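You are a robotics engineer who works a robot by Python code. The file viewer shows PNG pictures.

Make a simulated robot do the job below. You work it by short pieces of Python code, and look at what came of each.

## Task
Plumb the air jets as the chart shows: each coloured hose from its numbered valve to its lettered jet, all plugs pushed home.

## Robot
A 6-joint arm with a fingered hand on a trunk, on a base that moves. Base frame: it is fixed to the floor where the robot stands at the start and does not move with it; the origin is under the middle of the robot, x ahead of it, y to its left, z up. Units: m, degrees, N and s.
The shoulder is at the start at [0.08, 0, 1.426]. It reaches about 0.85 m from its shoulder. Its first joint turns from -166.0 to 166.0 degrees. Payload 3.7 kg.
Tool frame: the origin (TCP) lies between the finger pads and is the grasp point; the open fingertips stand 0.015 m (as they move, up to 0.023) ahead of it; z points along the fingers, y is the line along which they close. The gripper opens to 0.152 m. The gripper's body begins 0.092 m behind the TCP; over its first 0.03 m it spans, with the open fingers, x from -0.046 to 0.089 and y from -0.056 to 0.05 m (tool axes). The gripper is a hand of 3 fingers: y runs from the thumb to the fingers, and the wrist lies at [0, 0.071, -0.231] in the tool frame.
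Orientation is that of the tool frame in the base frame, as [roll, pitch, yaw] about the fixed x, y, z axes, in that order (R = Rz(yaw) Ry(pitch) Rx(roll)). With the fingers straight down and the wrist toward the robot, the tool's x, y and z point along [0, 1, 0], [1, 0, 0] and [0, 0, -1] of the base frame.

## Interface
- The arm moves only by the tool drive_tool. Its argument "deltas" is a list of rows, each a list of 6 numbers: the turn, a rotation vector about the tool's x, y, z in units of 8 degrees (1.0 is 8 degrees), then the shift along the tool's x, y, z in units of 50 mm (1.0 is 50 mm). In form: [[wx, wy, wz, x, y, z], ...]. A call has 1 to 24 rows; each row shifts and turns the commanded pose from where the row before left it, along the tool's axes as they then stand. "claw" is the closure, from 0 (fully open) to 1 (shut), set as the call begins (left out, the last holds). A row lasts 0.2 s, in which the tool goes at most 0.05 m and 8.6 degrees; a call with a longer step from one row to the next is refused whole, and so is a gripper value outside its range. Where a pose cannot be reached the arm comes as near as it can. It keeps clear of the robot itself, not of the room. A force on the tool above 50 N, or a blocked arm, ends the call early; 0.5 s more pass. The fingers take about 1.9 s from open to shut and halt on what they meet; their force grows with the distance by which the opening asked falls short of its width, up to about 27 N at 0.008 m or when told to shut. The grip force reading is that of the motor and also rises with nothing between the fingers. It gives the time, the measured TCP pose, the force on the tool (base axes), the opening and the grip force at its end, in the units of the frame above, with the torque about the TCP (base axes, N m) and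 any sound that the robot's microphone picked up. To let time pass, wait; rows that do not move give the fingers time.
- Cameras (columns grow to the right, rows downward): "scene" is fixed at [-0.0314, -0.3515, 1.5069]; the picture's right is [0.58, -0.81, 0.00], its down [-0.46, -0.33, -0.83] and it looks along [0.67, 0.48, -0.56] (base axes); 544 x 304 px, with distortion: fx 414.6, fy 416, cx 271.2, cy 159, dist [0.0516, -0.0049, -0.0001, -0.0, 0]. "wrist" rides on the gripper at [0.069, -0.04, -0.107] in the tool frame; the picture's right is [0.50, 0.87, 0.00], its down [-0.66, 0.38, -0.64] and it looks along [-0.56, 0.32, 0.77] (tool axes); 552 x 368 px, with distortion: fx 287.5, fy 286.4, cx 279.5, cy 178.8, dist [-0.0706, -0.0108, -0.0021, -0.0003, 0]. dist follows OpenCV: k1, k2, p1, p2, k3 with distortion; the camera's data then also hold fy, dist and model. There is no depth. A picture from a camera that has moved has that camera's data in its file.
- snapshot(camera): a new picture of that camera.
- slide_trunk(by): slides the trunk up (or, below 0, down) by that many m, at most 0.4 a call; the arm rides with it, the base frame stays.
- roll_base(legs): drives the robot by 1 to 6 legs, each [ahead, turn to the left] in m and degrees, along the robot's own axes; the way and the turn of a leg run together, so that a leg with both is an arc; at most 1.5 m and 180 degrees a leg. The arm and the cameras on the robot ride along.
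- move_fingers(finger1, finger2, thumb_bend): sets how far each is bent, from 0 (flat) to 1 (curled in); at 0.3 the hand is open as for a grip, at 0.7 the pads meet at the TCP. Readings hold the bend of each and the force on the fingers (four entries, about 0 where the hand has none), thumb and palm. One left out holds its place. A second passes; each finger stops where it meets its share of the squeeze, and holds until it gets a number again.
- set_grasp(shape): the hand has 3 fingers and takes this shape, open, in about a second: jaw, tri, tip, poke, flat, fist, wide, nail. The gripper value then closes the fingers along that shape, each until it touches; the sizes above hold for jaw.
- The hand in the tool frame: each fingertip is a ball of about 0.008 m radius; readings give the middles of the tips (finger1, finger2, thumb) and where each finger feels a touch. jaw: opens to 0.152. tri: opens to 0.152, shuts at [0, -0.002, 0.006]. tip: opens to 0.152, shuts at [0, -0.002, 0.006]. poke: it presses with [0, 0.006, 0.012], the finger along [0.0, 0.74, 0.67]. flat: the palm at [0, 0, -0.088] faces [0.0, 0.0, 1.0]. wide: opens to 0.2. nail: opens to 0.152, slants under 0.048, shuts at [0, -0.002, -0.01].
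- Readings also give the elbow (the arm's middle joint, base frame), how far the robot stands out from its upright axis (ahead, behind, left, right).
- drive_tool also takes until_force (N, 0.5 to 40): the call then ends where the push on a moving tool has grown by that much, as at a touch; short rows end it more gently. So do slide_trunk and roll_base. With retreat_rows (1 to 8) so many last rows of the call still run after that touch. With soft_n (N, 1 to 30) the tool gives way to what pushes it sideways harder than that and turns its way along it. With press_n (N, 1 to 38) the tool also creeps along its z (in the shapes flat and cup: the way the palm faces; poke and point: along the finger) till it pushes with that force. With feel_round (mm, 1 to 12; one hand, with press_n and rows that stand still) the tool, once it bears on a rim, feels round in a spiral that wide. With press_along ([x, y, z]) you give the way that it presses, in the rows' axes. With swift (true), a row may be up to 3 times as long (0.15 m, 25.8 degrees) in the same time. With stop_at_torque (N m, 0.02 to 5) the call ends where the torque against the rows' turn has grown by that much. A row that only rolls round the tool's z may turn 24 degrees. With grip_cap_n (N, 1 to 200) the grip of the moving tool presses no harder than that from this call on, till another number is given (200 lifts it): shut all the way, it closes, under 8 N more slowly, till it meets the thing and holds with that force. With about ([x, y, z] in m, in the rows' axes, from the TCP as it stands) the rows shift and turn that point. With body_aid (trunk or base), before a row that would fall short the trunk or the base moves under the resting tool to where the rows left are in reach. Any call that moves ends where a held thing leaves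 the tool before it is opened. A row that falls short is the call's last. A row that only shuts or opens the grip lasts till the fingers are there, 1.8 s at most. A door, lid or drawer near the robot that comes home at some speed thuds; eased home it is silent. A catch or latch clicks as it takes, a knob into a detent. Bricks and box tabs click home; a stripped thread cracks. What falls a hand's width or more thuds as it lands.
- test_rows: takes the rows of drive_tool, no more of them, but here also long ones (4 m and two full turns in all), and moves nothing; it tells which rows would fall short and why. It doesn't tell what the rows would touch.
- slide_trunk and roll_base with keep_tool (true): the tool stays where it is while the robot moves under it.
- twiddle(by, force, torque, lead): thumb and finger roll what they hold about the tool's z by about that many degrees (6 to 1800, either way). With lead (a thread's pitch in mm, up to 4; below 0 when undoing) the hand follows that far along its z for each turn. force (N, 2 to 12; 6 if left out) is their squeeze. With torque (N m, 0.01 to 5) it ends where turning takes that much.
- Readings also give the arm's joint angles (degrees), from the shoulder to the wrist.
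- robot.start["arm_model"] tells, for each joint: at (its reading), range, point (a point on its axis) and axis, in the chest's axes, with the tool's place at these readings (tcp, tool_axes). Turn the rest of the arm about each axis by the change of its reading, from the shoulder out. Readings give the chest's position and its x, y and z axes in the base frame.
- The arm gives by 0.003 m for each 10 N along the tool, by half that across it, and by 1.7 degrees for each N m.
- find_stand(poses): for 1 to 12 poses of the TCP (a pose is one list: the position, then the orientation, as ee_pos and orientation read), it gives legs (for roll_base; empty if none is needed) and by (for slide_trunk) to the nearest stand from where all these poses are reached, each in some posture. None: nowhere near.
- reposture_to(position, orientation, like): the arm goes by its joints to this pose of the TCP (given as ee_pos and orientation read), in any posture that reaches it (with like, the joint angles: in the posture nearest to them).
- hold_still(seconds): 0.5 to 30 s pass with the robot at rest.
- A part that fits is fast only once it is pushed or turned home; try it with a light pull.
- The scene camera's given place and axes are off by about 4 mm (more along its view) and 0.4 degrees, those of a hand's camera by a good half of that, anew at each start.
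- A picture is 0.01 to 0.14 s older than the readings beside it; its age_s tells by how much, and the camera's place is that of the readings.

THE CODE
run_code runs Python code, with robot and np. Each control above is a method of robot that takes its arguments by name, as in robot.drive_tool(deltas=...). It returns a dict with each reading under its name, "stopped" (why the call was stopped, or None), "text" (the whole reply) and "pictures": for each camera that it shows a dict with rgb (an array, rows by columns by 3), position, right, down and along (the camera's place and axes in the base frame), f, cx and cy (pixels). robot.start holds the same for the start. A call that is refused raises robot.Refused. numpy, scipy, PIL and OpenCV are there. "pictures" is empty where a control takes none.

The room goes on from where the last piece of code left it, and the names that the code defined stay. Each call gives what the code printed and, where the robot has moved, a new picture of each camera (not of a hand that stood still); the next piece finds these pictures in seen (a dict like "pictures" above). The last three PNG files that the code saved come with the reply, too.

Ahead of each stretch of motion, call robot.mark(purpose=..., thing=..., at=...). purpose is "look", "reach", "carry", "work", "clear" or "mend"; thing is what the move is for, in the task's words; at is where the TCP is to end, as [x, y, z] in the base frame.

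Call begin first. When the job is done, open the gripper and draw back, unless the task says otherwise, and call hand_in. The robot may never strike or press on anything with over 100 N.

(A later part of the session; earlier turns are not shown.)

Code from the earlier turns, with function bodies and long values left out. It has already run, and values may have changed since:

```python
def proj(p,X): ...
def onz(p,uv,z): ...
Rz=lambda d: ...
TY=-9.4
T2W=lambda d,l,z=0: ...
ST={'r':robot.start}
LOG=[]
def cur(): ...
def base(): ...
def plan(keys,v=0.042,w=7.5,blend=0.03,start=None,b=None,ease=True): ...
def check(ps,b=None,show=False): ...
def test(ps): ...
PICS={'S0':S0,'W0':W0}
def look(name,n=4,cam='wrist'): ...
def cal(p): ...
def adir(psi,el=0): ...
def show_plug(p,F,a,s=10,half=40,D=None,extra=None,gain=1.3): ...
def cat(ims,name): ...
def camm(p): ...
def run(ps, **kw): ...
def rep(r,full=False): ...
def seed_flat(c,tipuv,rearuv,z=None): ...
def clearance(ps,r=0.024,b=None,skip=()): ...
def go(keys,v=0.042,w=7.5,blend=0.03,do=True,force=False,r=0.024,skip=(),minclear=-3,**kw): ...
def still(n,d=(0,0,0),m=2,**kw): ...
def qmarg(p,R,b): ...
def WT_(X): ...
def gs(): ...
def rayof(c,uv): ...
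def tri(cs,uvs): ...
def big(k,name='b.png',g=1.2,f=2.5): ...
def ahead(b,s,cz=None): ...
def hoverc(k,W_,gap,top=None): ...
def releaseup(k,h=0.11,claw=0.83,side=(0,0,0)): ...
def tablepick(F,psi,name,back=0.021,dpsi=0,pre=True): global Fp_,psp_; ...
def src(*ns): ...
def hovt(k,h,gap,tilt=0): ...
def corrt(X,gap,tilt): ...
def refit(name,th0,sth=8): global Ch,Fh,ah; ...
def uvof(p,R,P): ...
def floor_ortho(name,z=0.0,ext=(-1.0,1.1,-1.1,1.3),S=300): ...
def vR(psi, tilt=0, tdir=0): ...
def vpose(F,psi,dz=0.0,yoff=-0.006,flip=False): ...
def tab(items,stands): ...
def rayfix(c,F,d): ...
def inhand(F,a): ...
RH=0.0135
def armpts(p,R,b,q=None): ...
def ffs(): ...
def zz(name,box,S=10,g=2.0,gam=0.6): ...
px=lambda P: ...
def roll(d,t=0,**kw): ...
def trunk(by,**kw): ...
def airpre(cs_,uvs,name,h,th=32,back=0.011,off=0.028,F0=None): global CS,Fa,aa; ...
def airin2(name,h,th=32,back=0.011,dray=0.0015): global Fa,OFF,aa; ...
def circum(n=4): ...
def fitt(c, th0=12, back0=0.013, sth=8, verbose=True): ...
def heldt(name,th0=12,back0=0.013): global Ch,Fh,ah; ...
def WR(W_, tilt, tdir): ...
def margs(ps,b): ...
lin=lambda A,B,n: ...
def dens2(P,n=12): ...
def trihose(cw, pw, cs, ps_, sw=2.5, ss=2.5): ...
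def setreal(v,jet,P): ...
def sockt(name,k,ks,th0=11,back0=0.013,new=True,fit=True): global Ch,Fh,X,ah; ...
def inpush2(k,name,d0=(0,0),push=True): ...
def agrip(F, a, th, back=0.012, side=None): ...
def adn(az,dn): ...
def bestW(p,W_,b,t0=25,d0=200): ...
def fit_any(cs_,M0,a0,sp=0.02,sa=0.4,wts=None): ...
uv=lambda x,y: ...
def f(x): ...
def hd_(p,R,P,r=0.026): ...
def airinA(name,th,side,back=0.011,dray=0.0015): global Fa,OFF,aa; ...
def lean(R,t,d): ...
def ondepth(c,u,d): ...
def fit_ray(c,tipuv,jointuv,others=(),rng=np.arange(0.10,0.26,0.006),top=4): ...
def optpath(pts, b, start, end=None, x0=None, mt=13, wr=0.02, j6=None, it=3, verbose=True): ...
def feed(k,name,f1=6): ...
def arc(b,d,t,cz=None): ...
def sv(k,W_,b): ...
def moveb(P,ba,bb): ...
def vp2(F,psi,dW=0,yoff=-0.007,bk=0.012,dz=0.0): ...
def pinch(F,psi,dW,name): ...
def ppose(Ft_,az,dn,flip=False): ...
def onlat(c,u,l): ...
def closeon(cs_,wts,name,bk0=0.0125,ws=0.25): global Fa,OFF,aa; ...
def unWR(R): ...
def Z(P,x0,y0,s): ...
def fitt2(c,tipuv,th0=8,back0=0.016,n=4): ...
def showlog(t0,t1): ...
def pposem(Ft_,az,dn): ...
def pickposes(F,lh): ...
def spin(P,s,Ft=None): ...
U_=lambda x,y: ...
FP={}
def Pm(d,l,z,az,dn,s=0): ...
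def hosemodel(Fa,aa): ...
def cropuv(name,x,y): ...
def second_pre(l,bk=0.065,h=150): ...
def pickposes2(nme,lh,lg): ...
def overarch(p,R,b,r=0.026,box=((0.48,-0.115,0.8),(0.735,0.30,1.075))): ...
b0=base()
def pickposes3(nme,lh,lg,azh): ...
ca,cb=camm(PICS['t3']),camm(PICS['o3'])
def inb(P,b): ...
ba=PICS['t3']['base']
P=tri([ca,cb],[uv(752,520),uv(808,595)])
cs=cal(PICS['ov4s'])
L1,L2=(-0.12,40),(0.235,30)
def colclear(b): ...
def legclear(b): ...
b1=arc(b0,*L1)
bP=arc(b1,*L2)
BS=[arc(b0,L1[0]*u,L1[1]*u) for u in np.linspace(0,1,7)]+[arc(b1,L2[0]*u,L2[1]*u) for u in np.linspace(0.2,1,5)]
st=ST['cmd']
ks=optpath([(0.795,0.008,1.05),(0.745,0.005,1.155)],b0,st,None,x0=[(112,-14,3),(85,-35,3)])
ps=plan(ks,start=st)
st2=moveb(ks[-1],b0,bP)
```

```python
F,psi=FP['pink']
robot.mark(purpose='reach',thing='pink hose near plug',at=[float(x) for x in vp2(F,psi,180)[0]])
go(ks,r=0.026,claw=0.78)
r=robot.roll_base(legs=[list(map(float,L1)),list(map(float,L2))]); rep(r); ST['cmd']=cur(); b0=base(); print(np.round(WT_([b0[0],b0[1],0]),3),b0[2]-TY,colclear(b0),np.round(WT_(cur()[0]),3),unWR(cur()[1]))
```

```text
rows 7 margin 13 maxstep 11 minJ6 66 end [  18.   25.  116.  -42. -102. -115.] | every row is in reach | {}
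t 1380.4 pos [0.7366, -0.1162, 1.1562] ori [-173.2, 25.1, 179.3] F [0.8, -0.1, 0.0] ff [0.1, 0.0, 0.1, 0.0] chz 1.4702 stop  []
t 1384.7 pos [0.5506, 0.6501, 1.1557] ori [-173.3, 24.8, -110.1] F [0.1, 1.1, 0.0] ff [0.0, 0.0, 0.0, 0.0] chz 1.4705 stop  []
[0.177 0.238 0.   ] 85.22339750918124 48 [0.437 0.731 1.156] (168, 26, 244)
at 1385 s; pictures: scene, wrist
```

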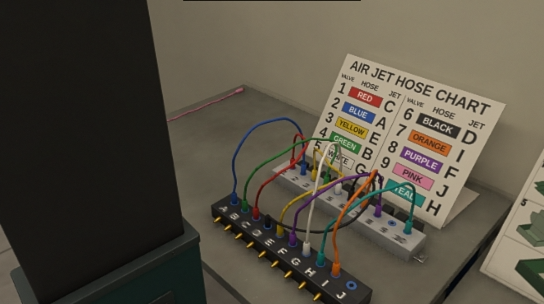

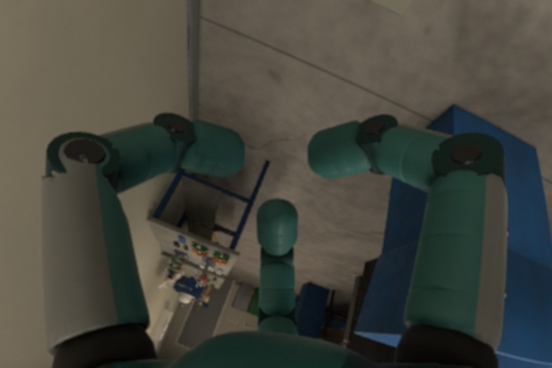

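```python
DZ=0.088; hov=vp2(F,psi,180,dz=0.045+DZ); st=ST['cmd']
ks=optpath([(0.45,0.735,1.08),(0.465,0.735,1.02),(0.475,0.735,0.99)],b0,st,hov,x0=[(110,-15,-28),(45,-15,-28),(-22,-7,-12)])
go(ks,r=0.026,w=8.2); trunk(-DZ); c=camm(look('k0',8)); big('k0','a.png')
```

```text
[[114.0, -22.0, -48.0], [44.0, -36.0, -39.0], [-25.0, -22.0, -9.0]]
rows 34 margin 13 maxstep 9 minJ6 71 end [ 36.  28.  73.  27. -71. 137.] | every row is in reach | {}
t 1388.8 pos [0.5803, 0.6481, 1.0177] ori [128.4, -7.3, 118.8] F [0.6, -0.7, 0.9] ff [0.0, 0.1, 0.0, 0.0] chz 1.4705 stop  []
t 1392.6 pos [0.5944, 0.6442, 0.9755] ori [-179.9, -0.1, -9.2] F [-0.2, 1.1, -0.2] ff [0.0, 0.1, 0.0, 0.1] chz 1.4705 stop  []
t 1394.3 pos [0.5958, 0.6446, 0.8871] ori [-179.9, -0.3, -8.9] F [1.2, -0.8, 0.1] ff [0.1, 0.0, 0.0, 0.0] chz 1.3836 stop  []
at 1394 s; pictures: scene, wrist, a.png
```

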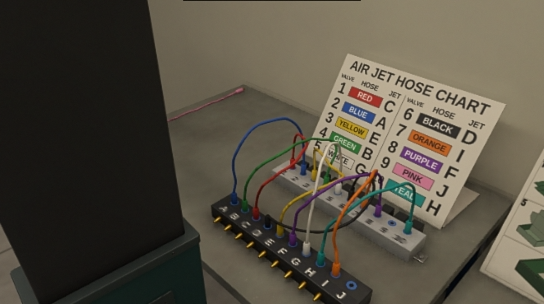

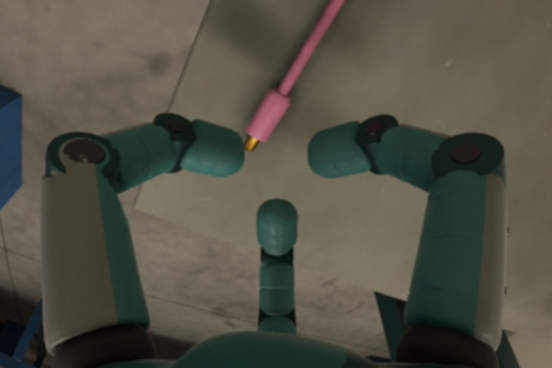

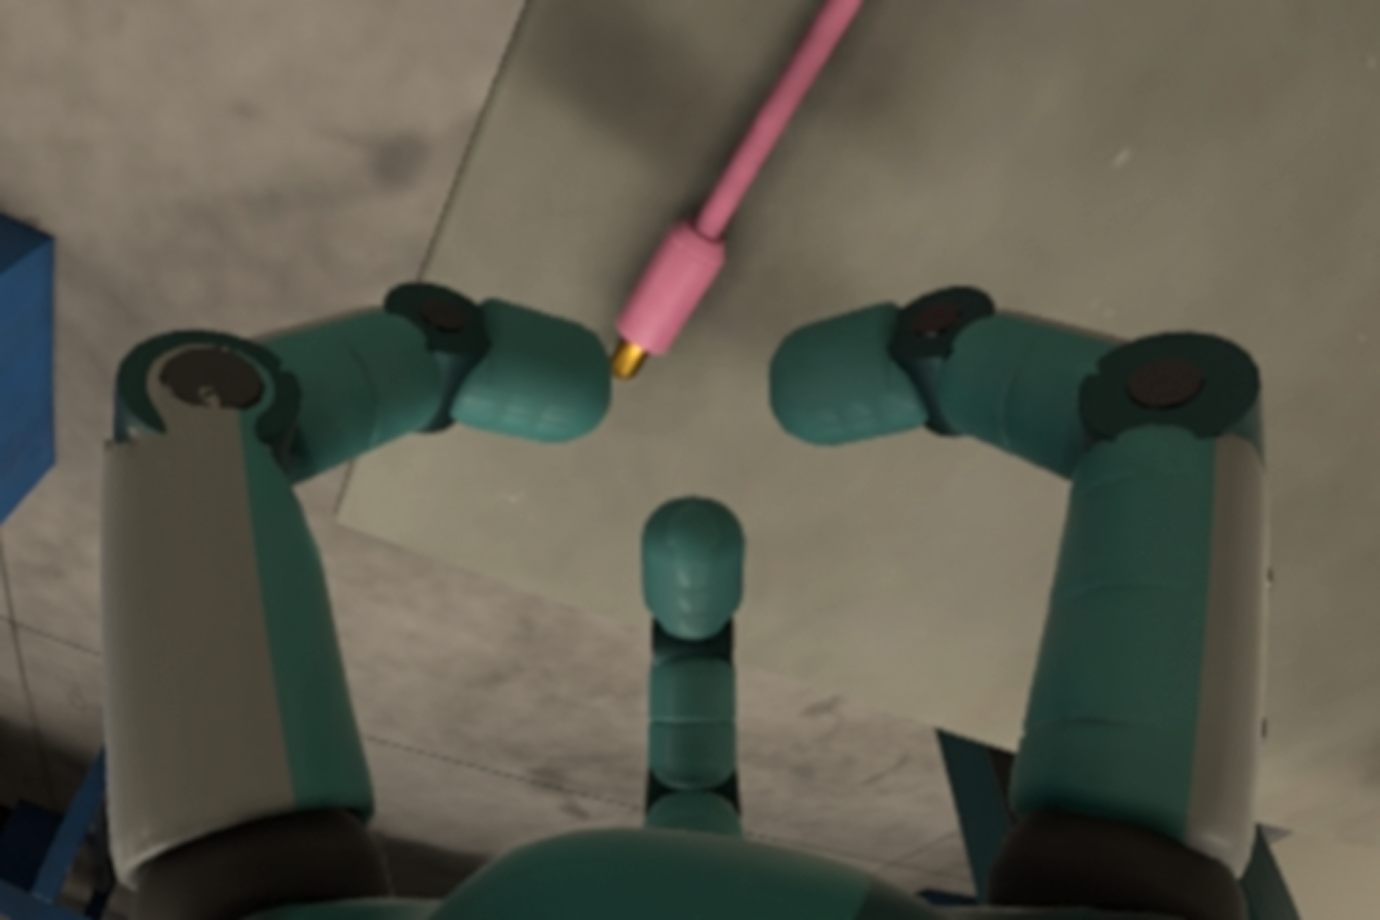

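```python
F1,psi1,sc=seed_flat(c,uv(622,372),uv(705,236)); print(np.round(WT_(F1),4),round((psi1-TY)%360,1),round(sc,2))
if np.linalg.norm(F1-F)<0.012 and abs((psi1-psi+180)%360-180)<10:
    res=pinch(F1,psi1,180,'k1'); print(res)
```

```text
[0.4713 0.7404 0.8465] 180.4 1.75
rows 2 margin 37 maxstep 4 minJ6 65 end [ 36.  29.  66.  28. -65. 134.] | every row is in reach | {'table': (20, 'f1')}
t 1395.1 pos [0.5957, 0.6449, 0.8579] ori [-179.9, 0.2, -8.9] F [-0.4, 0.4, -0.9] ff [0.0, 0.0, 0.0, 0.1] chz 1.3836 stop  []
hover [0.4703 0.7401 0.8465] 180.8 1.74
corr [-0.  -0.4 -0. ]
t 1397.1 pos [0.5941, 0.6449, 0.8385] ori [-179.8, 0.1, -8.9] F [0.8, 0.1, 0.4] ff [0.8, 0.1, 0.0, 0.0] chz 1.3835 stop stopped in row 6: the force on the tool changed by as much a []
t 1399.4 pos [0.594, 0.6448, 0.8381] ori [-179.8, 0.2, -8.9] F [-0.4, 0.3, 0.0] ff [1.4, 4.3, 5.0, 0.1] chz 1.3835 stop  ['mean force: [0.08, 0.03, 0.59]']
[1.4, 4.3, 5.0] [[12.0, 7.2, -11.0], [-14.4, 8.4, -10.6], [-0.9, -18.8, -11.4]] [[11.9, 0.9, -11.3], [-11.5, 2.6, -11.0], [-0.1, -11.8, -10.8]]
(array([0.5849, 0.6533, 0.8465]), np.float64(171.39787415243072))
at 1399 s; pictures: scene, wrist, a.png
```

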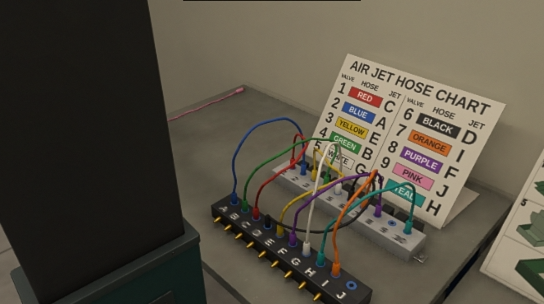

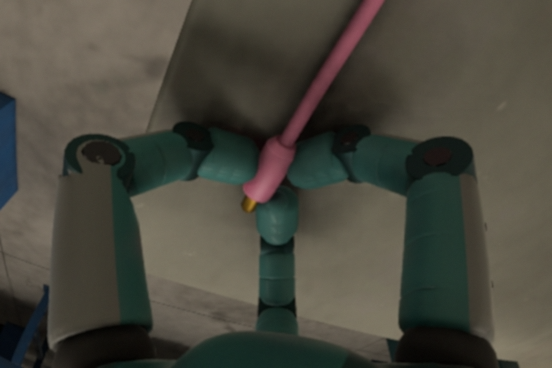

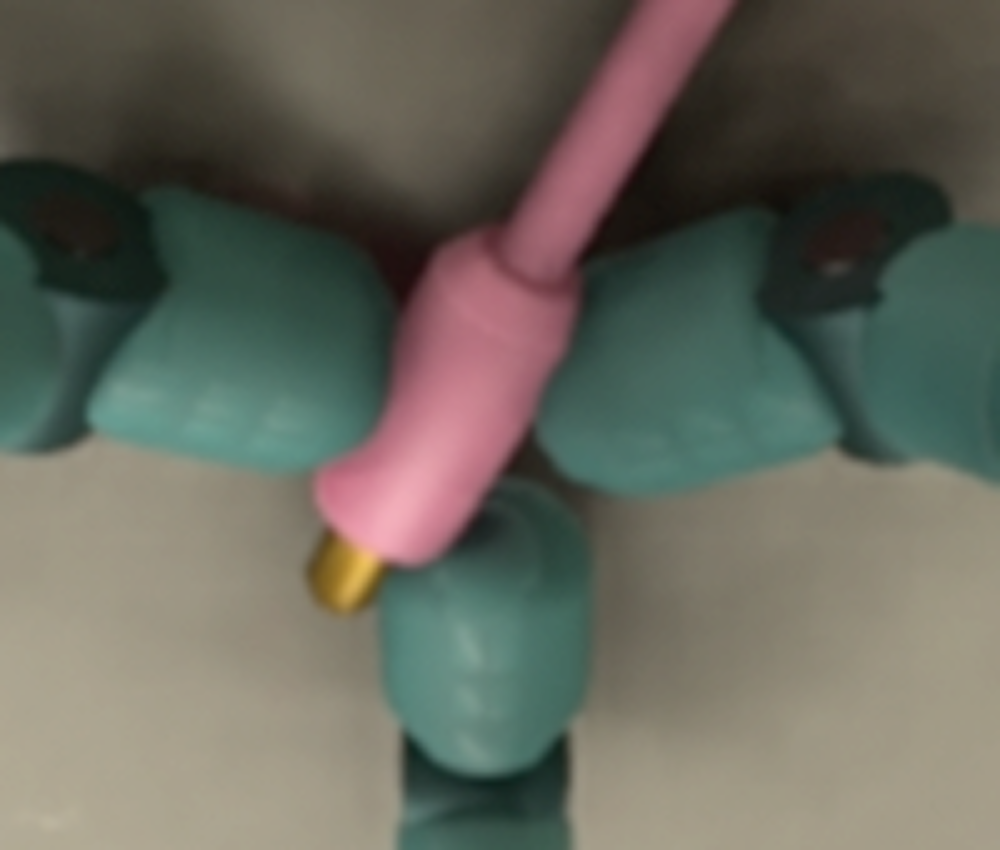

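```python
pc,Rc_=ST['cmd']
kd=[(cur()[0]+[0,0,0.008],Rc_),Pm(0.35,0.708,0.859,192,0,2),Pm(0.285,0.688,0.842,199,8,6),Pm(0.24,0.673,0.808,203,15,10)]
robot.mark(purpose='carry',thing='pink hose to the table edge',at=[float(x) for x in kd[-1][0]])
go(kd,r=RH,blend=0.015,claw=1.0,grip_cap_n=14); gs()
```

```text
rows 8 margin 38 maxstep 11 minJ6 46 end [ 10.  -9.  99.  29. -46. 123.] | every row is in reach | {'table': (4, 'f1')}
t 1401.5 pos [0.3595, 0.6235, 0.7997] ori [-170.2, -14.8, 13.4] F [-0.8, 0.5, -0.5] ff [6.9, 10.3, 14.6, 0.1] chz 1.3836 stop  []
[6.9, 10.3, 14.6] [[10.2, 6.0, -10.8], [-12.6, 6.7, -10.9], [0.0, -18.3, -9.8]] [[10.0, -0.2, -9.2], [-9.6, 1.8, -11.0], [0.1, -11.9, -10.3]]
at 1401 s; pictures: scene, wrist
```

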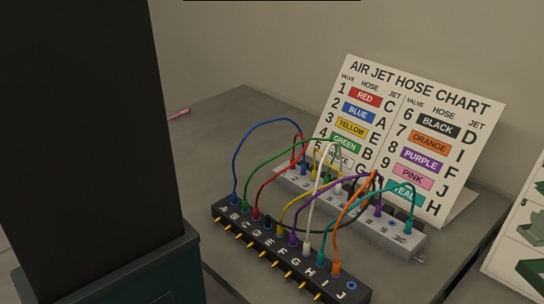

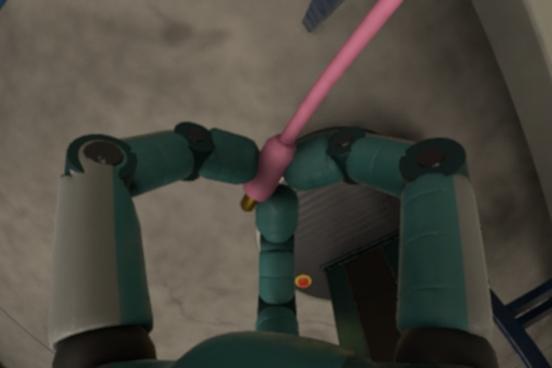

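```python
robot.mark(purpose='reach',thing='pink hose plug, end-on grip',at=[float(x) for x in T2W(0.275,0.70,0.755)])
still(7,(0,0,0),claw=0.77); c0=camm(look('k3',8)); big('k3','b.png')
Fa,aa=fit_any([c0],T2W(0.265,0.698,0.748)-adn(190,54)*0.015,adn(190,54),sp=0.012,sa=0.3)
cat([show_plug(c0,Fa,aa,s=6,half=45,gain=1.4)],'a.png')
o_,r_=rayof(c0,proj(c0,Fa)); Fa=o_+r_*(0.746-o_[2])/r_[2]; print(np.round(WT_(Fa),3))
HM=hosemodel(Fa,aa); sf=adir(188+TY)
g=agrip(Fa,adn(188,54),32,0.0125,sf); pre=(g[0]+sf*0.034+[0,0,0.026],g[1]); print(np.round(WT_(g[0]),3),unWR(g[1]),round(qmarg(*g[:2],base())[0]),round(qmarg(*pre,base())[0]))
mid=(T2W(0.228,0.688,0.812),WR(-30,6,200))
ps=go([mid,pre],do=False,r=0.026,blend=0.02); print([hd_(p,R,HM)[0] for p,R in ps])
```

```text
t 1404.0 pos [0.3595, 0.6231, 0.7998] ori [-169.9, -14.7, 13.4] F [0.1, 0.3, 0.1] ff [0.0, 0.1, 0.0, 0.0] chz 1.3835 stop  ['mean force: [-0.06, 0.11, 0.08]']
F [0.2672 0.7031 0.7319] az -171 dn 58 sc [np.float64(1.22)]
[0.268 0.704 0.746]
[0.276 0.705 0.752] (8, 4, 8) 22 14
rows 12 margin 14 maxstep 8 minJ6 46 end [  15.   24.   56.   39. -101.   62.] | every row is in reach | {'table': (28, 'f1')}
[39, 36, 31, 29, 29, 31, 32, 34, 34, 34, 33, 31, 31]
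at 1406 s; pictures: scene, wrist, b.png, a.png
```

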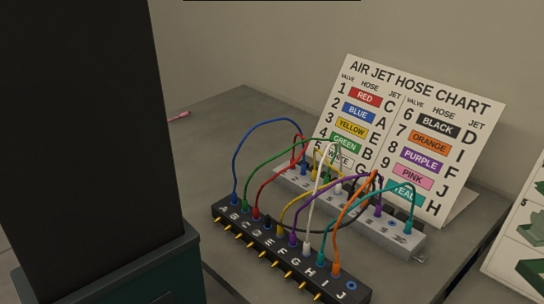

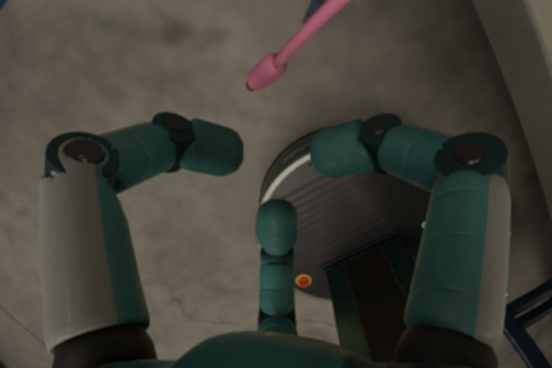

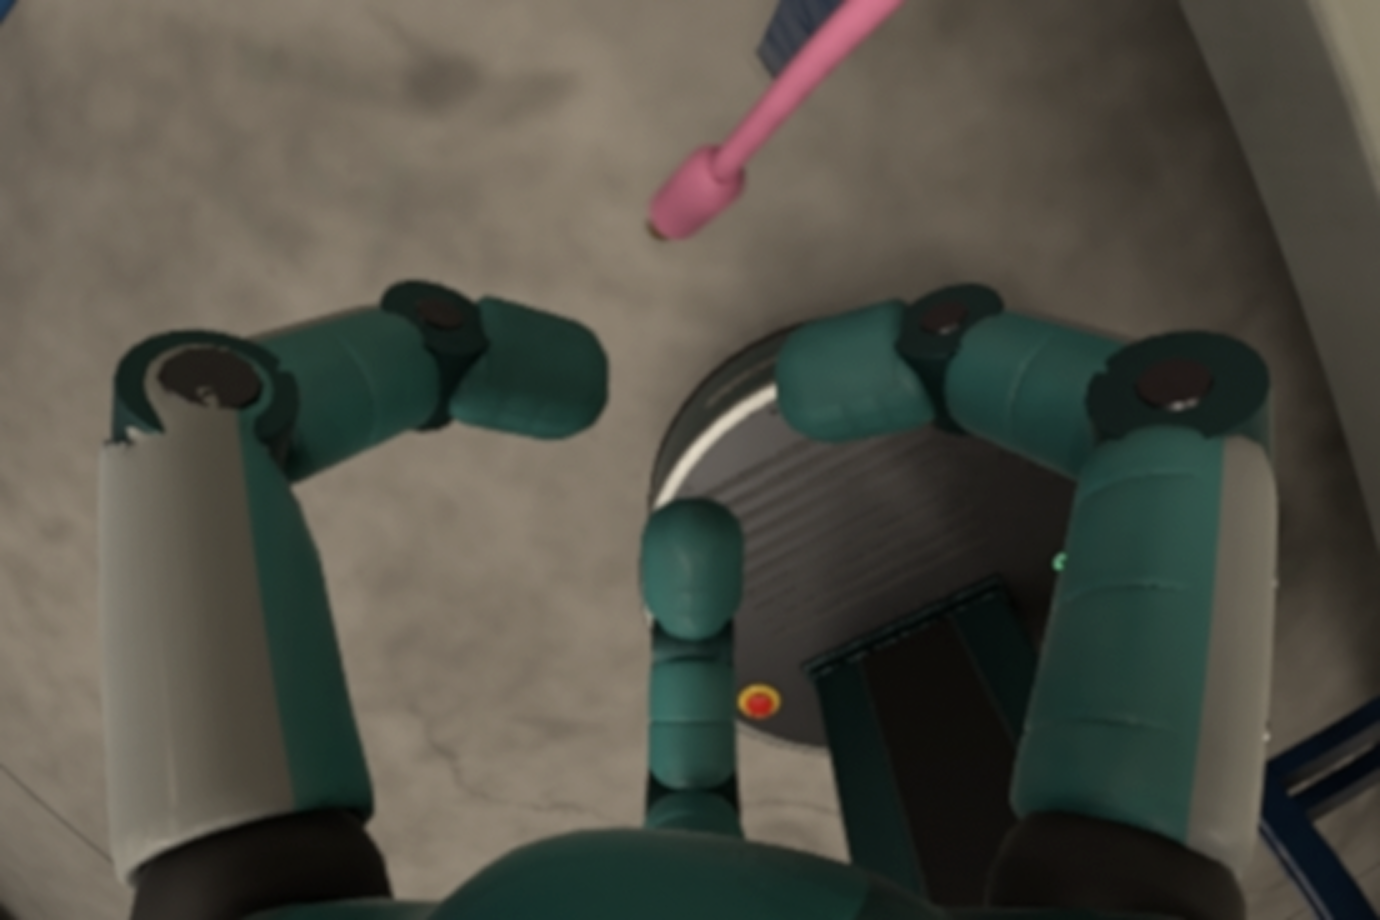

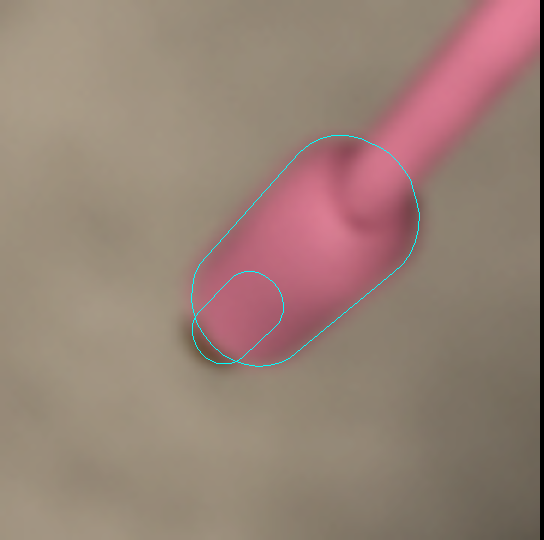

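```python
c0=camm(look('k3',8)); run(ps); c1=camm(look('k4',8)); big('k4','b.png')
Fa,aa=fit_any([c0,c1],Fa+T2W(-0.004,0.002,0)-aa*0.015,adn(190,54),sp=0.02,sa=0.3); cat([show_plug(c,Fa,aa,s=5,half=50,gain=1.4) for c in (c0,c1)],'a.png')
```

```text
t 1408.2 pos [0.3513, 0.6503, 0.7777] ori [-175.9, -0.4, 88.7] F [0.8, 0.7, 0.1] ff [0.0, 0.1, 0.0, 0.0] chz 1.3835 stop  []
F [0.263  0.7104 0.7395] az -176 dn 57 sc [np.float64(1.28), np.float64(1.44)]
at 1408 s; pictures: scene, wrist, b.png, a.png
```

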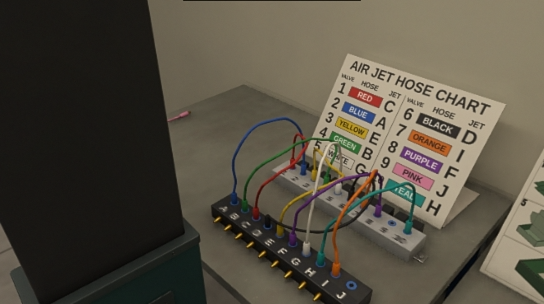

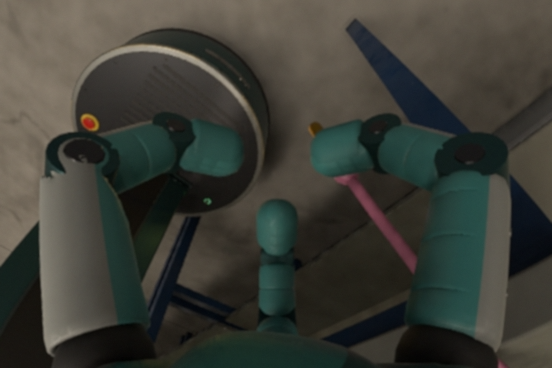

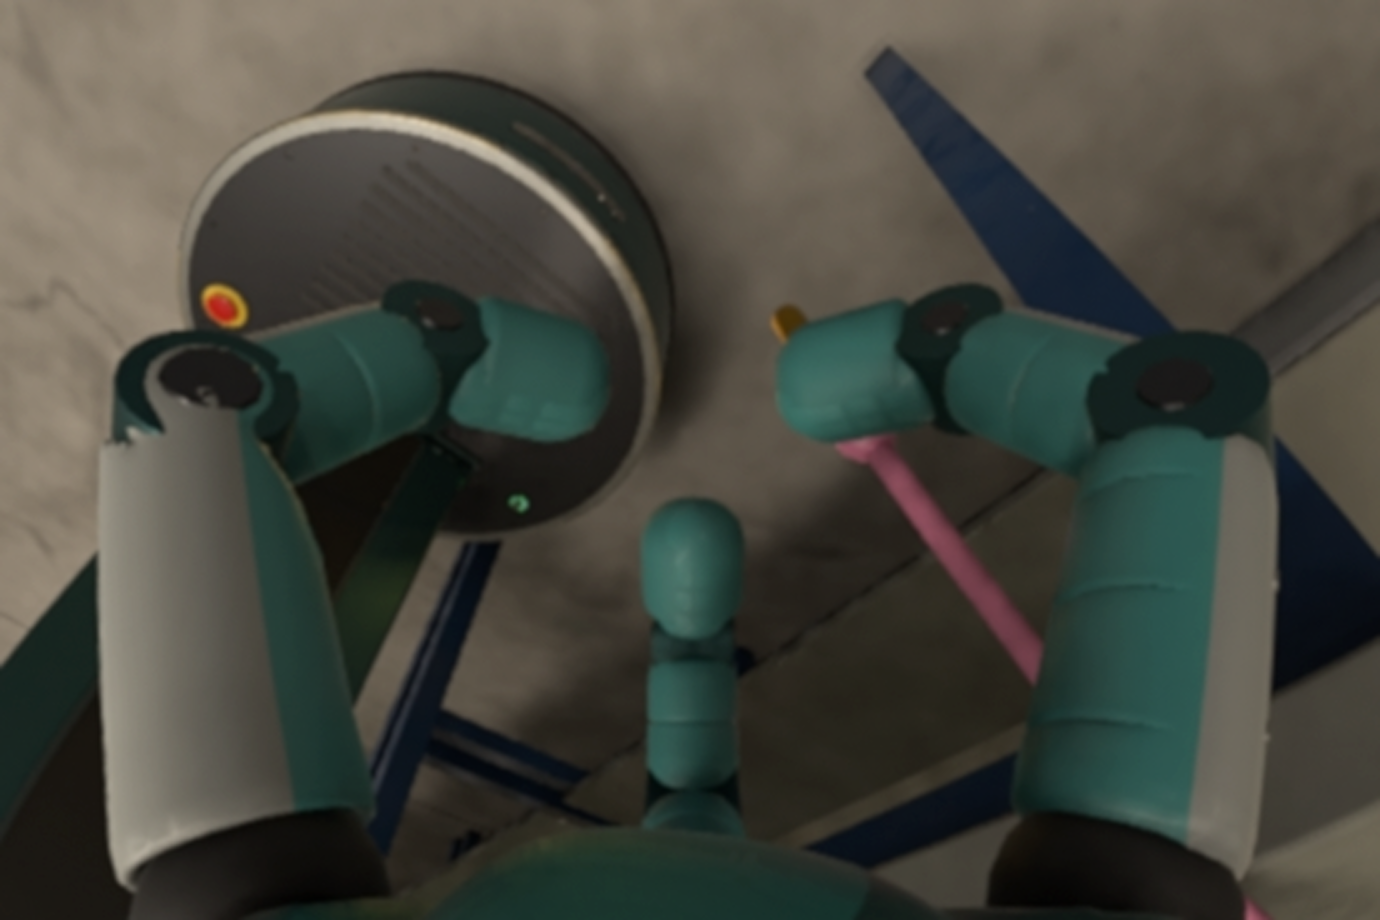

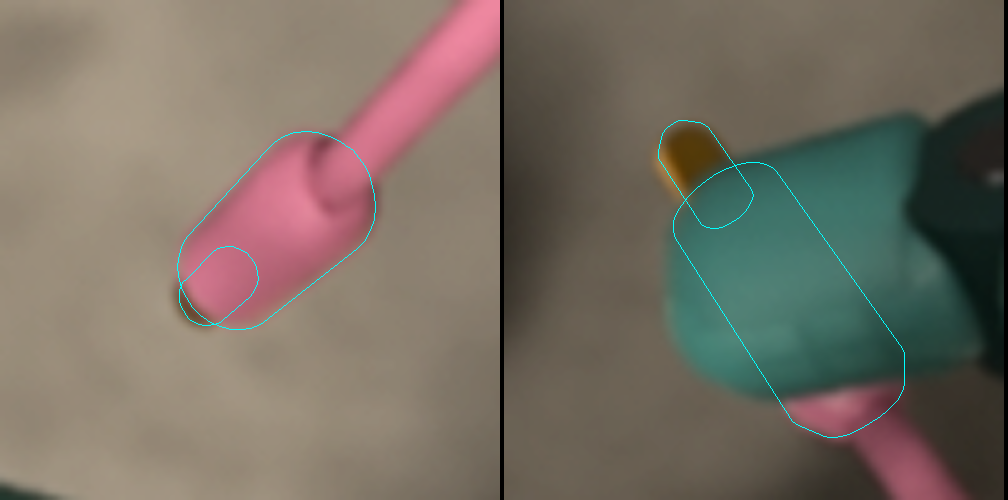

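```python
am_=adn(185,56); Fa=Fa-aa*0.015+am_*0.015; aa=am_.copy(); Fm_=Fa.copy(); sf=adir(186+TY); b0=base()
g=agrip(Fa,aa,32,0.0138,sf); print(np.round(WT_(g[0]),3),np.round(WT_(cur()[0]),3),[(dz_,np.round(qmarg(*g[:2],(*b0[:3],b0[3]+dz_))[1])) for dz_ in (0,-0.015)] if qmarg(*g[:2],b0)[1] is not None else 'unreachable now', test(plan([g[:2]],v=0.012,start=ST['cmd'])).split('\n')[0])
```

```text
[0.271 0.711 0.747] [0.24  0.699 0.778] [(0, array([ 18.,  31.,  37.,  36., -90.,  54.])), (-0.015, array([ 18.,  28.,  45.,  36., -95.,  57.]))] every row is in reach
at 1408 s; pictures: scene, wrist
```

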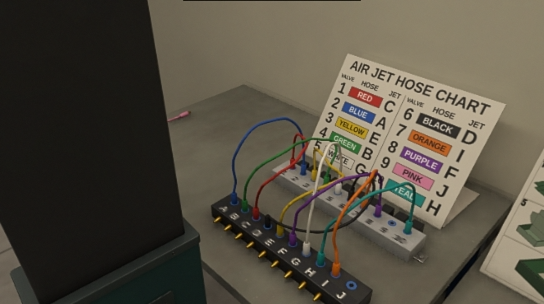

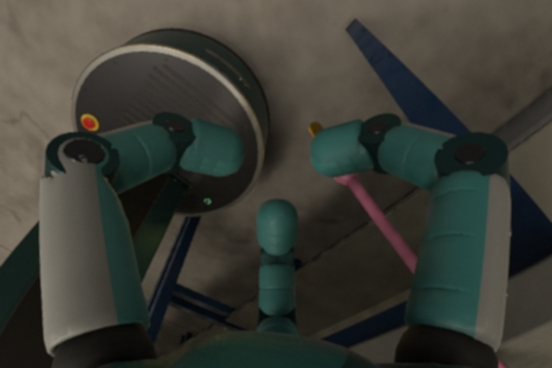

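```python
go([(g[0]+sf*0.024+[0,0,0.019],g[1]),g[:2]],v=0.012,r=0.026,blend=0.008)
c3=camm(look('k5',8)); F3,a3=fit_any([c3],Fa-aa*0.015,aa,sp=0.005,sa=0.15); Fa,aa=F3,a3; inhand(Fa,aa); pe,Re=cur()
cat([show_plug(c3,F3,a3,s=5,half=55,gain=1.5),show_plug(c3,pe+Re@g[2],Re@g[3],s=5,half=55,gain=1.5)],'a.png')
```

```text
rows 5 margin 16 maxstep 6 minJ6 90 end [ 18.  31.  37.  36. -90.  54.] | every row is in reach | {'table': (30, 'f2')}
t 1409.6 pos [0.3829, 0.6576, 0.7495] ori [-177.7, -0.7, 86.9] F [0.1, -0.1, -0.3] ff [0.0, 0.1, 0.0, 0.0] chz 1.3835 stop  []
F [0.2655 0.7113 0.7411] az -174 dn 58 sc [np.float64(1.72)]
back 12.9 off [0.5 2.4 1.4] [-0.   -0.5   0.87]
at 1410 s; pictures: scene, wrist, a.png
```

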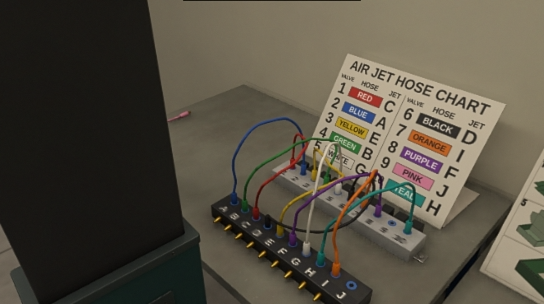

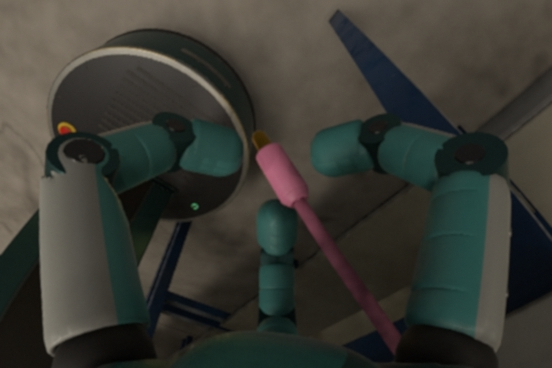

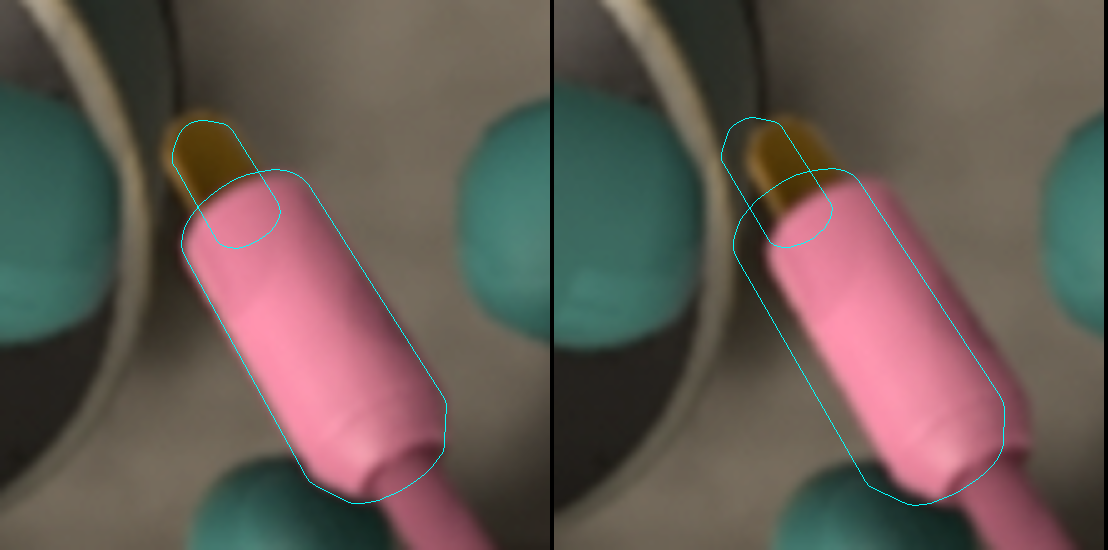

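```python
Fm_,am_=Fa.copy(),aa.copy(); closeon([c0,c1,c3],[0.5,0.4,1],'k6',bk0=0.014,ws=0.4)
```

```text
F [0.265  0.7108 0.7407] az -176 dn 54 sc [np.float64(1.11), np.float64(1.11), np.float64(1.65)]
back 13.1 off [-0.1  2.9  2. ] [ 0.02 -0.56  0.83]
move [ 3.4  0.3 -1.3]
t 1411.4 pos [0.386, 0.6574, 0.7456] ori [-177.7, -0.7, 86.9] F [0.8, -0.6, -0.2] ff [8.7, 8.6, 4.4, 0.0] chz 1.3835 stop  ['mean force: [0.0, 0.03, 0.15]']
[8.7, 8.6, 4.4] [[13.2, 7.8, -10.9], [-10.2, 6.2, -9.3], [0.1, -12.9, -11.0]] [[7.3, 5.5, -10.8], [-5.4, 4.9, -11.3], [1.2, -7.4, -4.4]]
centre [ 1.2  0.5 -8.8] back 13.7 theta 12.3 ntilt -0.1 off 0.6 1.1 sc 1.56 tip [ 1.8 -5.1 22. ]
at 1411 s; pictures: scene, wrist, a.png
```

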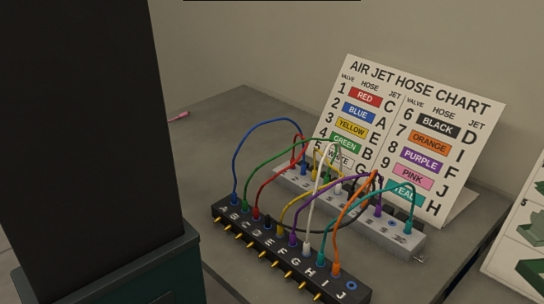

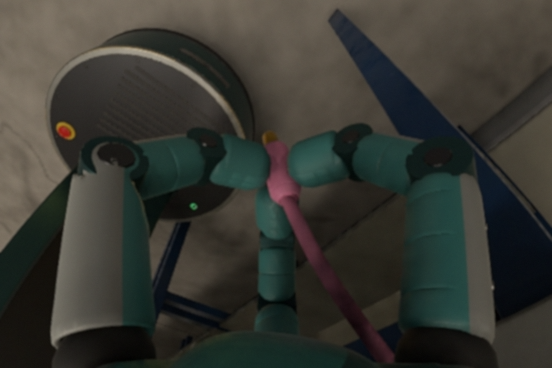

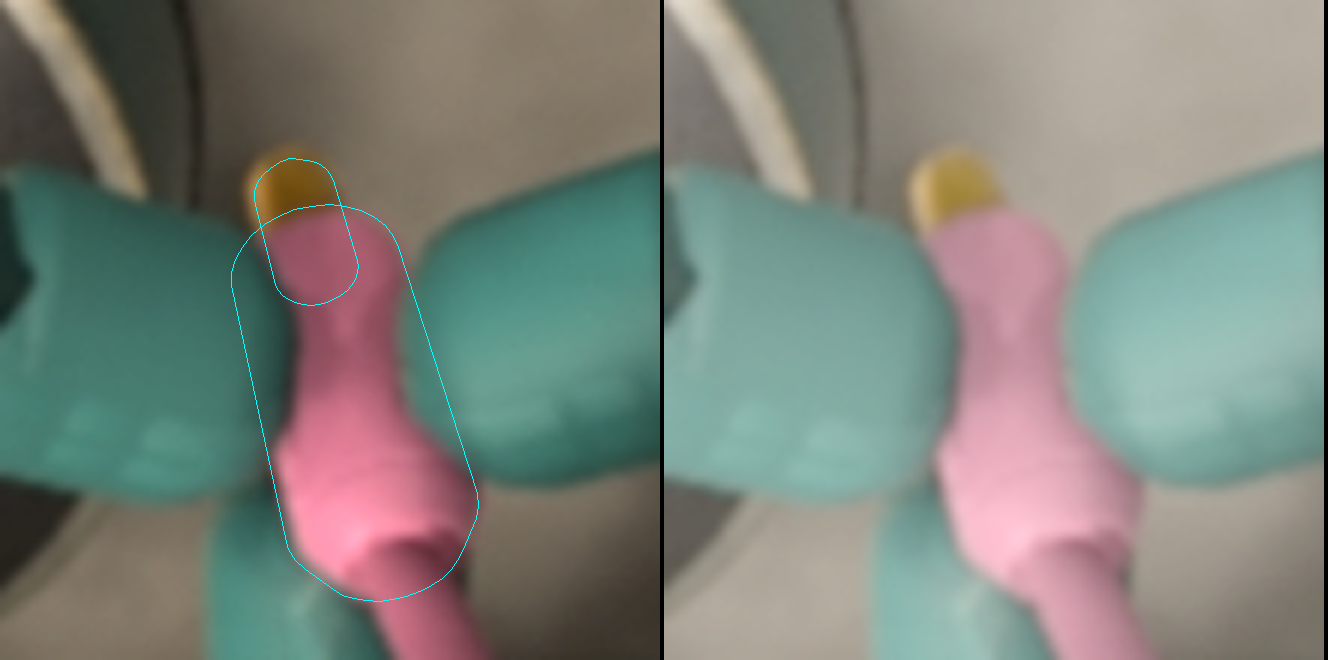

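```python
ck=camm(PICS['k0'])
for u in ((52,237),(55,460),(2,520)): print([np.round(WT_(onz(ck,uv(*u),z)),2).tolist() for z in (0,0.3,0.6)])
ck=camm(PICS['k3']); print([np.round(WT_(onz(ck,uv(5,10),z)),2).tolist() for z in (0,0.3,0.6)])
b0=base(); bU=(*b0[:3],1.474)
kp=[(T2W(0.12,0.70,0.80),WR(-5,10,250)),(T2W(-0.09,0.625,0.855),WR(-18,12,280))]
ps=go(kp,do=False,r=RH)
LQ=(-0.375,-80); Q=arc(bU,*LQ); print(np.round(WT_([Q[0],Q[1],0]),3),Q[2]-TY)
st=(kp[-1][0]+[0,0,1.474-b0[3]],kp[-1][1])
for u in np.linspace(0,1,6):
    b=arc(bU,LQ[0]*u,LQ[1]*u); P_=moveb(st,bU,b); print(colclear(b),legclear(b),np.round(WT_(P_[0]),2),unWR(P_[1]))
print('J',round(qmarg(*hoverc('J',210,0.0),Q)[0]),'pre2',round(qmarg(*second_pre(-0.112)[1],Q)[0]))
```

```text
[[-0.3, 1.43, 0.0], [-0.04, 1.23, 0.3], [0.21, 1.04, 0.6]]
[[-0.83, 1.43, 0.0], [-0.42, 1.23, 0.3], [0.0, 1.03, 0.6]]
[[-1.12, 1.56, 0.0], [-0.61, 1.32, 0.3], [-0.11, 1.09, 0.6]]
[[-0.33, 1.43, 0.0], [-0.14, 1.2, 0.3], [0.06, 0.97, 0.6]]
rows 11 margin 23 maxstep 16 minJ6 61 end [-44.   2. 102.  18. -61. 141.] | every row is in reach | {}
[-0.066 -0.008  0.   ] 5.223397509181234
47 0.464 [-0.09  0.62  0.95] (-18, 12, 280)
86 0.411 [0.01 0.61 0.95] (-34, 12, 264)
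152 0.385 [0.1  0.57 0.95] (-50, 12, 248)
241 0.392 [0.18 0.5  0.95] (-66, 12, 232)
346 0.432 [0.24 0.42 0.95] (-82, 12, 216)
459 0.493 [0.27 0.32 0.95] (-98, 12, 200)
J 35 pre2 5
at 1411 s; pictures: scene, wrist
```

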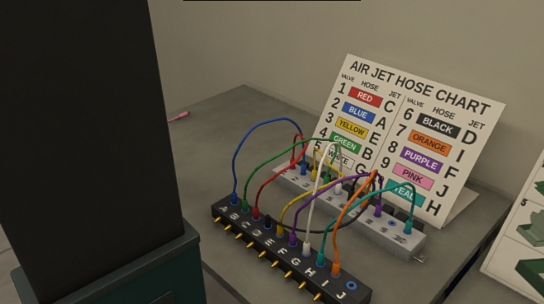

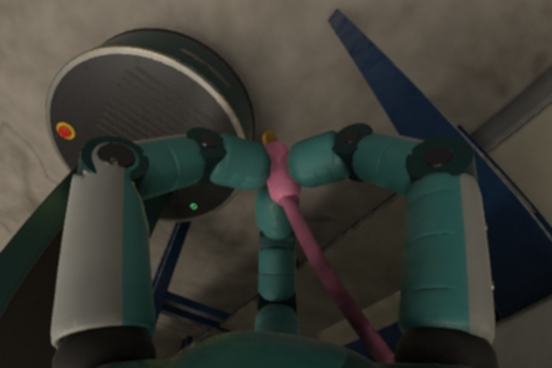

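```python
ph,Rh_=hoverc('J',210,0.02)
robot.mark(purpose='carry',thing='pink hose plug to jet J',at=[float(x) for x in ph])
run(ps,claw=1.0,grip_cap_n=14); trunk(1.474-base()[3]); gs()
```

```text
t 1414.1 pos [0.0097, 0.632, 0.8551] ori [-174.1, -10.5, 62.0] F [0.3, 0.5, -1.6] ff [12.1, 12.3, 6.6, 0.0] chz 1.3835 stop  []
t 1415.7 pos [0.0106, 0.6324, 0.9459] ori [-174.1, -10.4, 62.1] F [-0.2, 0.2, -0.7] ff [13.0, 12.9, 7.9, 0.0] chz 1.4748 stop  []
[13.0, 12.9, 7.9] [[13.2, 7.8, -10.9], [-10.0, 5.5, -10.4], [0.4, -12.3, -10.9]] [[7.0, 5.4, -9.3], [-4.9, 5.0, -10.3], [1.7, -6.0, -3.7]]
at 1416 s; pictures: scene, wrist
```

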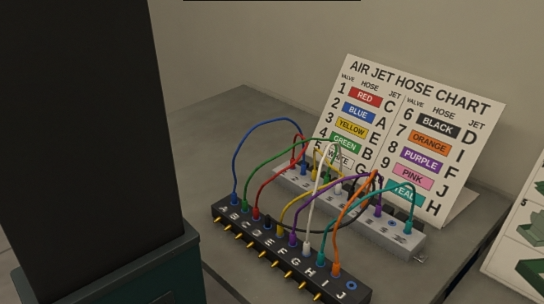

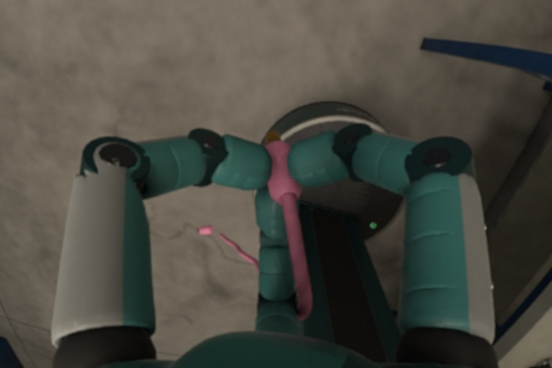

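```python
roll(-0.39,-80); b0=base(); gs(); print(np.round(WT_([b0[0],b0[1],0]),3),b0[2]-TY,np.round(WT_(cur()[0]),3),unWR(cur()[1]))
```

```text
t 1423.4 pos [0.2994, 0.2687, 0.9457] ori [-173.9, -10.5, -17.2] F [0.1, 0.3, -0.7] ff [13.3, 12.7, 7.9, 0.1] chz 1.4745 stop  ['cut short: leg 1']
[13.3, 12.7, 7.9] [[13.2, 7.8, -10.9], [-10.0, 5.5, -10.4], [0.4, -12.3, -10.9]] [[8.3, 5.4, -9.3], [-5.3, 5.3, -9.9], [2.0, -6.6, -4.6]]
[-0.079 -0.024  0.   ] 5.971631441145034 [0.251 0.314 0.946] (-97, 12, 203)
at 1423 s; pictures: scene, wrist
```

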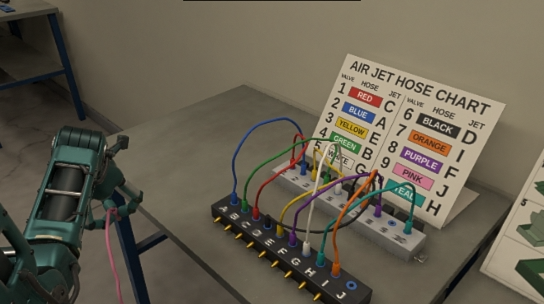

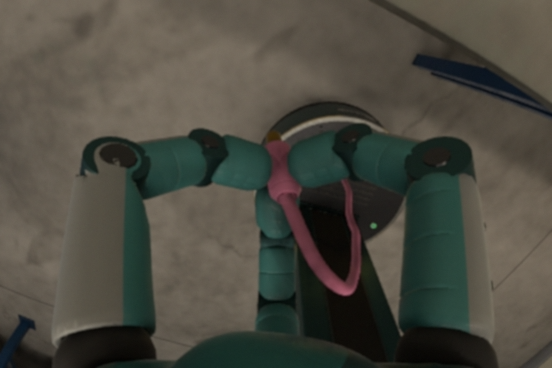

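```python
print(LOG[-1]['text']); print([ (r['time_s'],[l for l in r['text'].split('\n') if 'cut short' in l]) for r in LOG if 'cut short' in r['text']])
```

```text
time_s: 1423.4
ee_pos: [0.2994, 0.2687, 0.9457]
orientation: [-173.9, -10.5, -17.2]
force: [0.1, 0.3, -0.7]
wrist_torque: [0.03, -0.02, -0.01]
grip_width: 0.0103
finger_force: 13.9
shape: nail
bend: [0.73, 0.74, 0.6]
finger forces: [13.3, 12.7, 0.0, 0.1, 7.9, 0.1]
fingertips: [[0.0132, 0.0078, -0.0109], [-0.01, 0.0055, -0.0104], [0.0004, -0.0123, -0.0109]]
touch: [[0.0083, 0.0054, -0.0093], [-0.0053, 0.0053, -0.0099], [0.002, -0.0066, -0.0046]]
joint angles: [-44.7, 2.4, 0.0, 101.4, 18.1, -60.2, 141.2]
elbow: [0.0352, 0.0166, 1.1371]
trunk travel left (down, up): [-0.836, 0.004]
robot x, y, heading: [-0.0836, -0.006, -3.4]
stands out: [0.441, 0.268, 0.37, 0.304]
chest position: [-0.0816, -0.0105, 1.4745]
chest axes: [[0.9982, -0.0598, 0.0003], [0.0598, 0.9982, 0.0], [-0.0003, 0.0, 1.0]]
cut short: leg 1
[(97.5, ['cut short: leg 1']), (1423.4, ['cut short: leg 1'])]
at 1423 s; pictures: none, as the robot has not moved
```

```python
c=camm(look('k7',6)); Fh,ah,Ch=fitt(c,10,0.014)
ph,Rh_=hoverc('J',210,0.02); pre=(ph+T2W(-0.025,-0.05,0.01),Rh_)
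ks=optpath([(0.34,0.09,0.965),(0.405,-0.11,0.95)],b0,ST['cmd'],pre,x0=[(-125,-2,2),(-143,5,5)],j6=1)
go(ks+[(ph,Rh_)],r=RH,v=0.036); gs(); sockt('kJ0','J',['J'],9,0.014)
```

```text
centre [ 1.4  0.8 -8.3] back 14.3 theta 9.0 ntilt 0.4 off 0.6 0.9 sc 1.54 tip [ 2.3 -3.3 22.9]
[[-120.0, -4.0, 1.0], [-138.0, 3.0, 4.0]]
rows 18 margin 29 maxstep 13 minJ6 60 end [ 17.  33.  53.  23. -64. 133.] | every row is in reach | {'plugs': (25, 'th')}
t 1432.4 pos [0.4735, -0.1714, 0.9212] ori [170.9, 0.2, -69.2] F [0.0, -0.1, -0.5] ff [13.8, 12.5, 7.6, 0.1] chz 1.4745 stop  []
[13.8, 12.5, 7.6] [[13.7, 7.1, -9.7], [-9.8, 5.2, -10.7], [0.4, -12.3, -10.9]] [[7.9, 4.9, -9.0], [-4.2, 5.8, -10.4], [2.7, -5.9, -4.2]]
centre [ 1.5  1.  -8.1] back 14.7 theta 8.5 ntilt 0.8 off 0.5 0.5 sc 1.60 tip [ 2.4 -3.1 23.3]
row [-0.3  0.5  0.1] 0.43
tip rel [-0.7 -2.1 22.1] tilt 0.8
at 1433 s; pictures: scene, wrist, a.png
```

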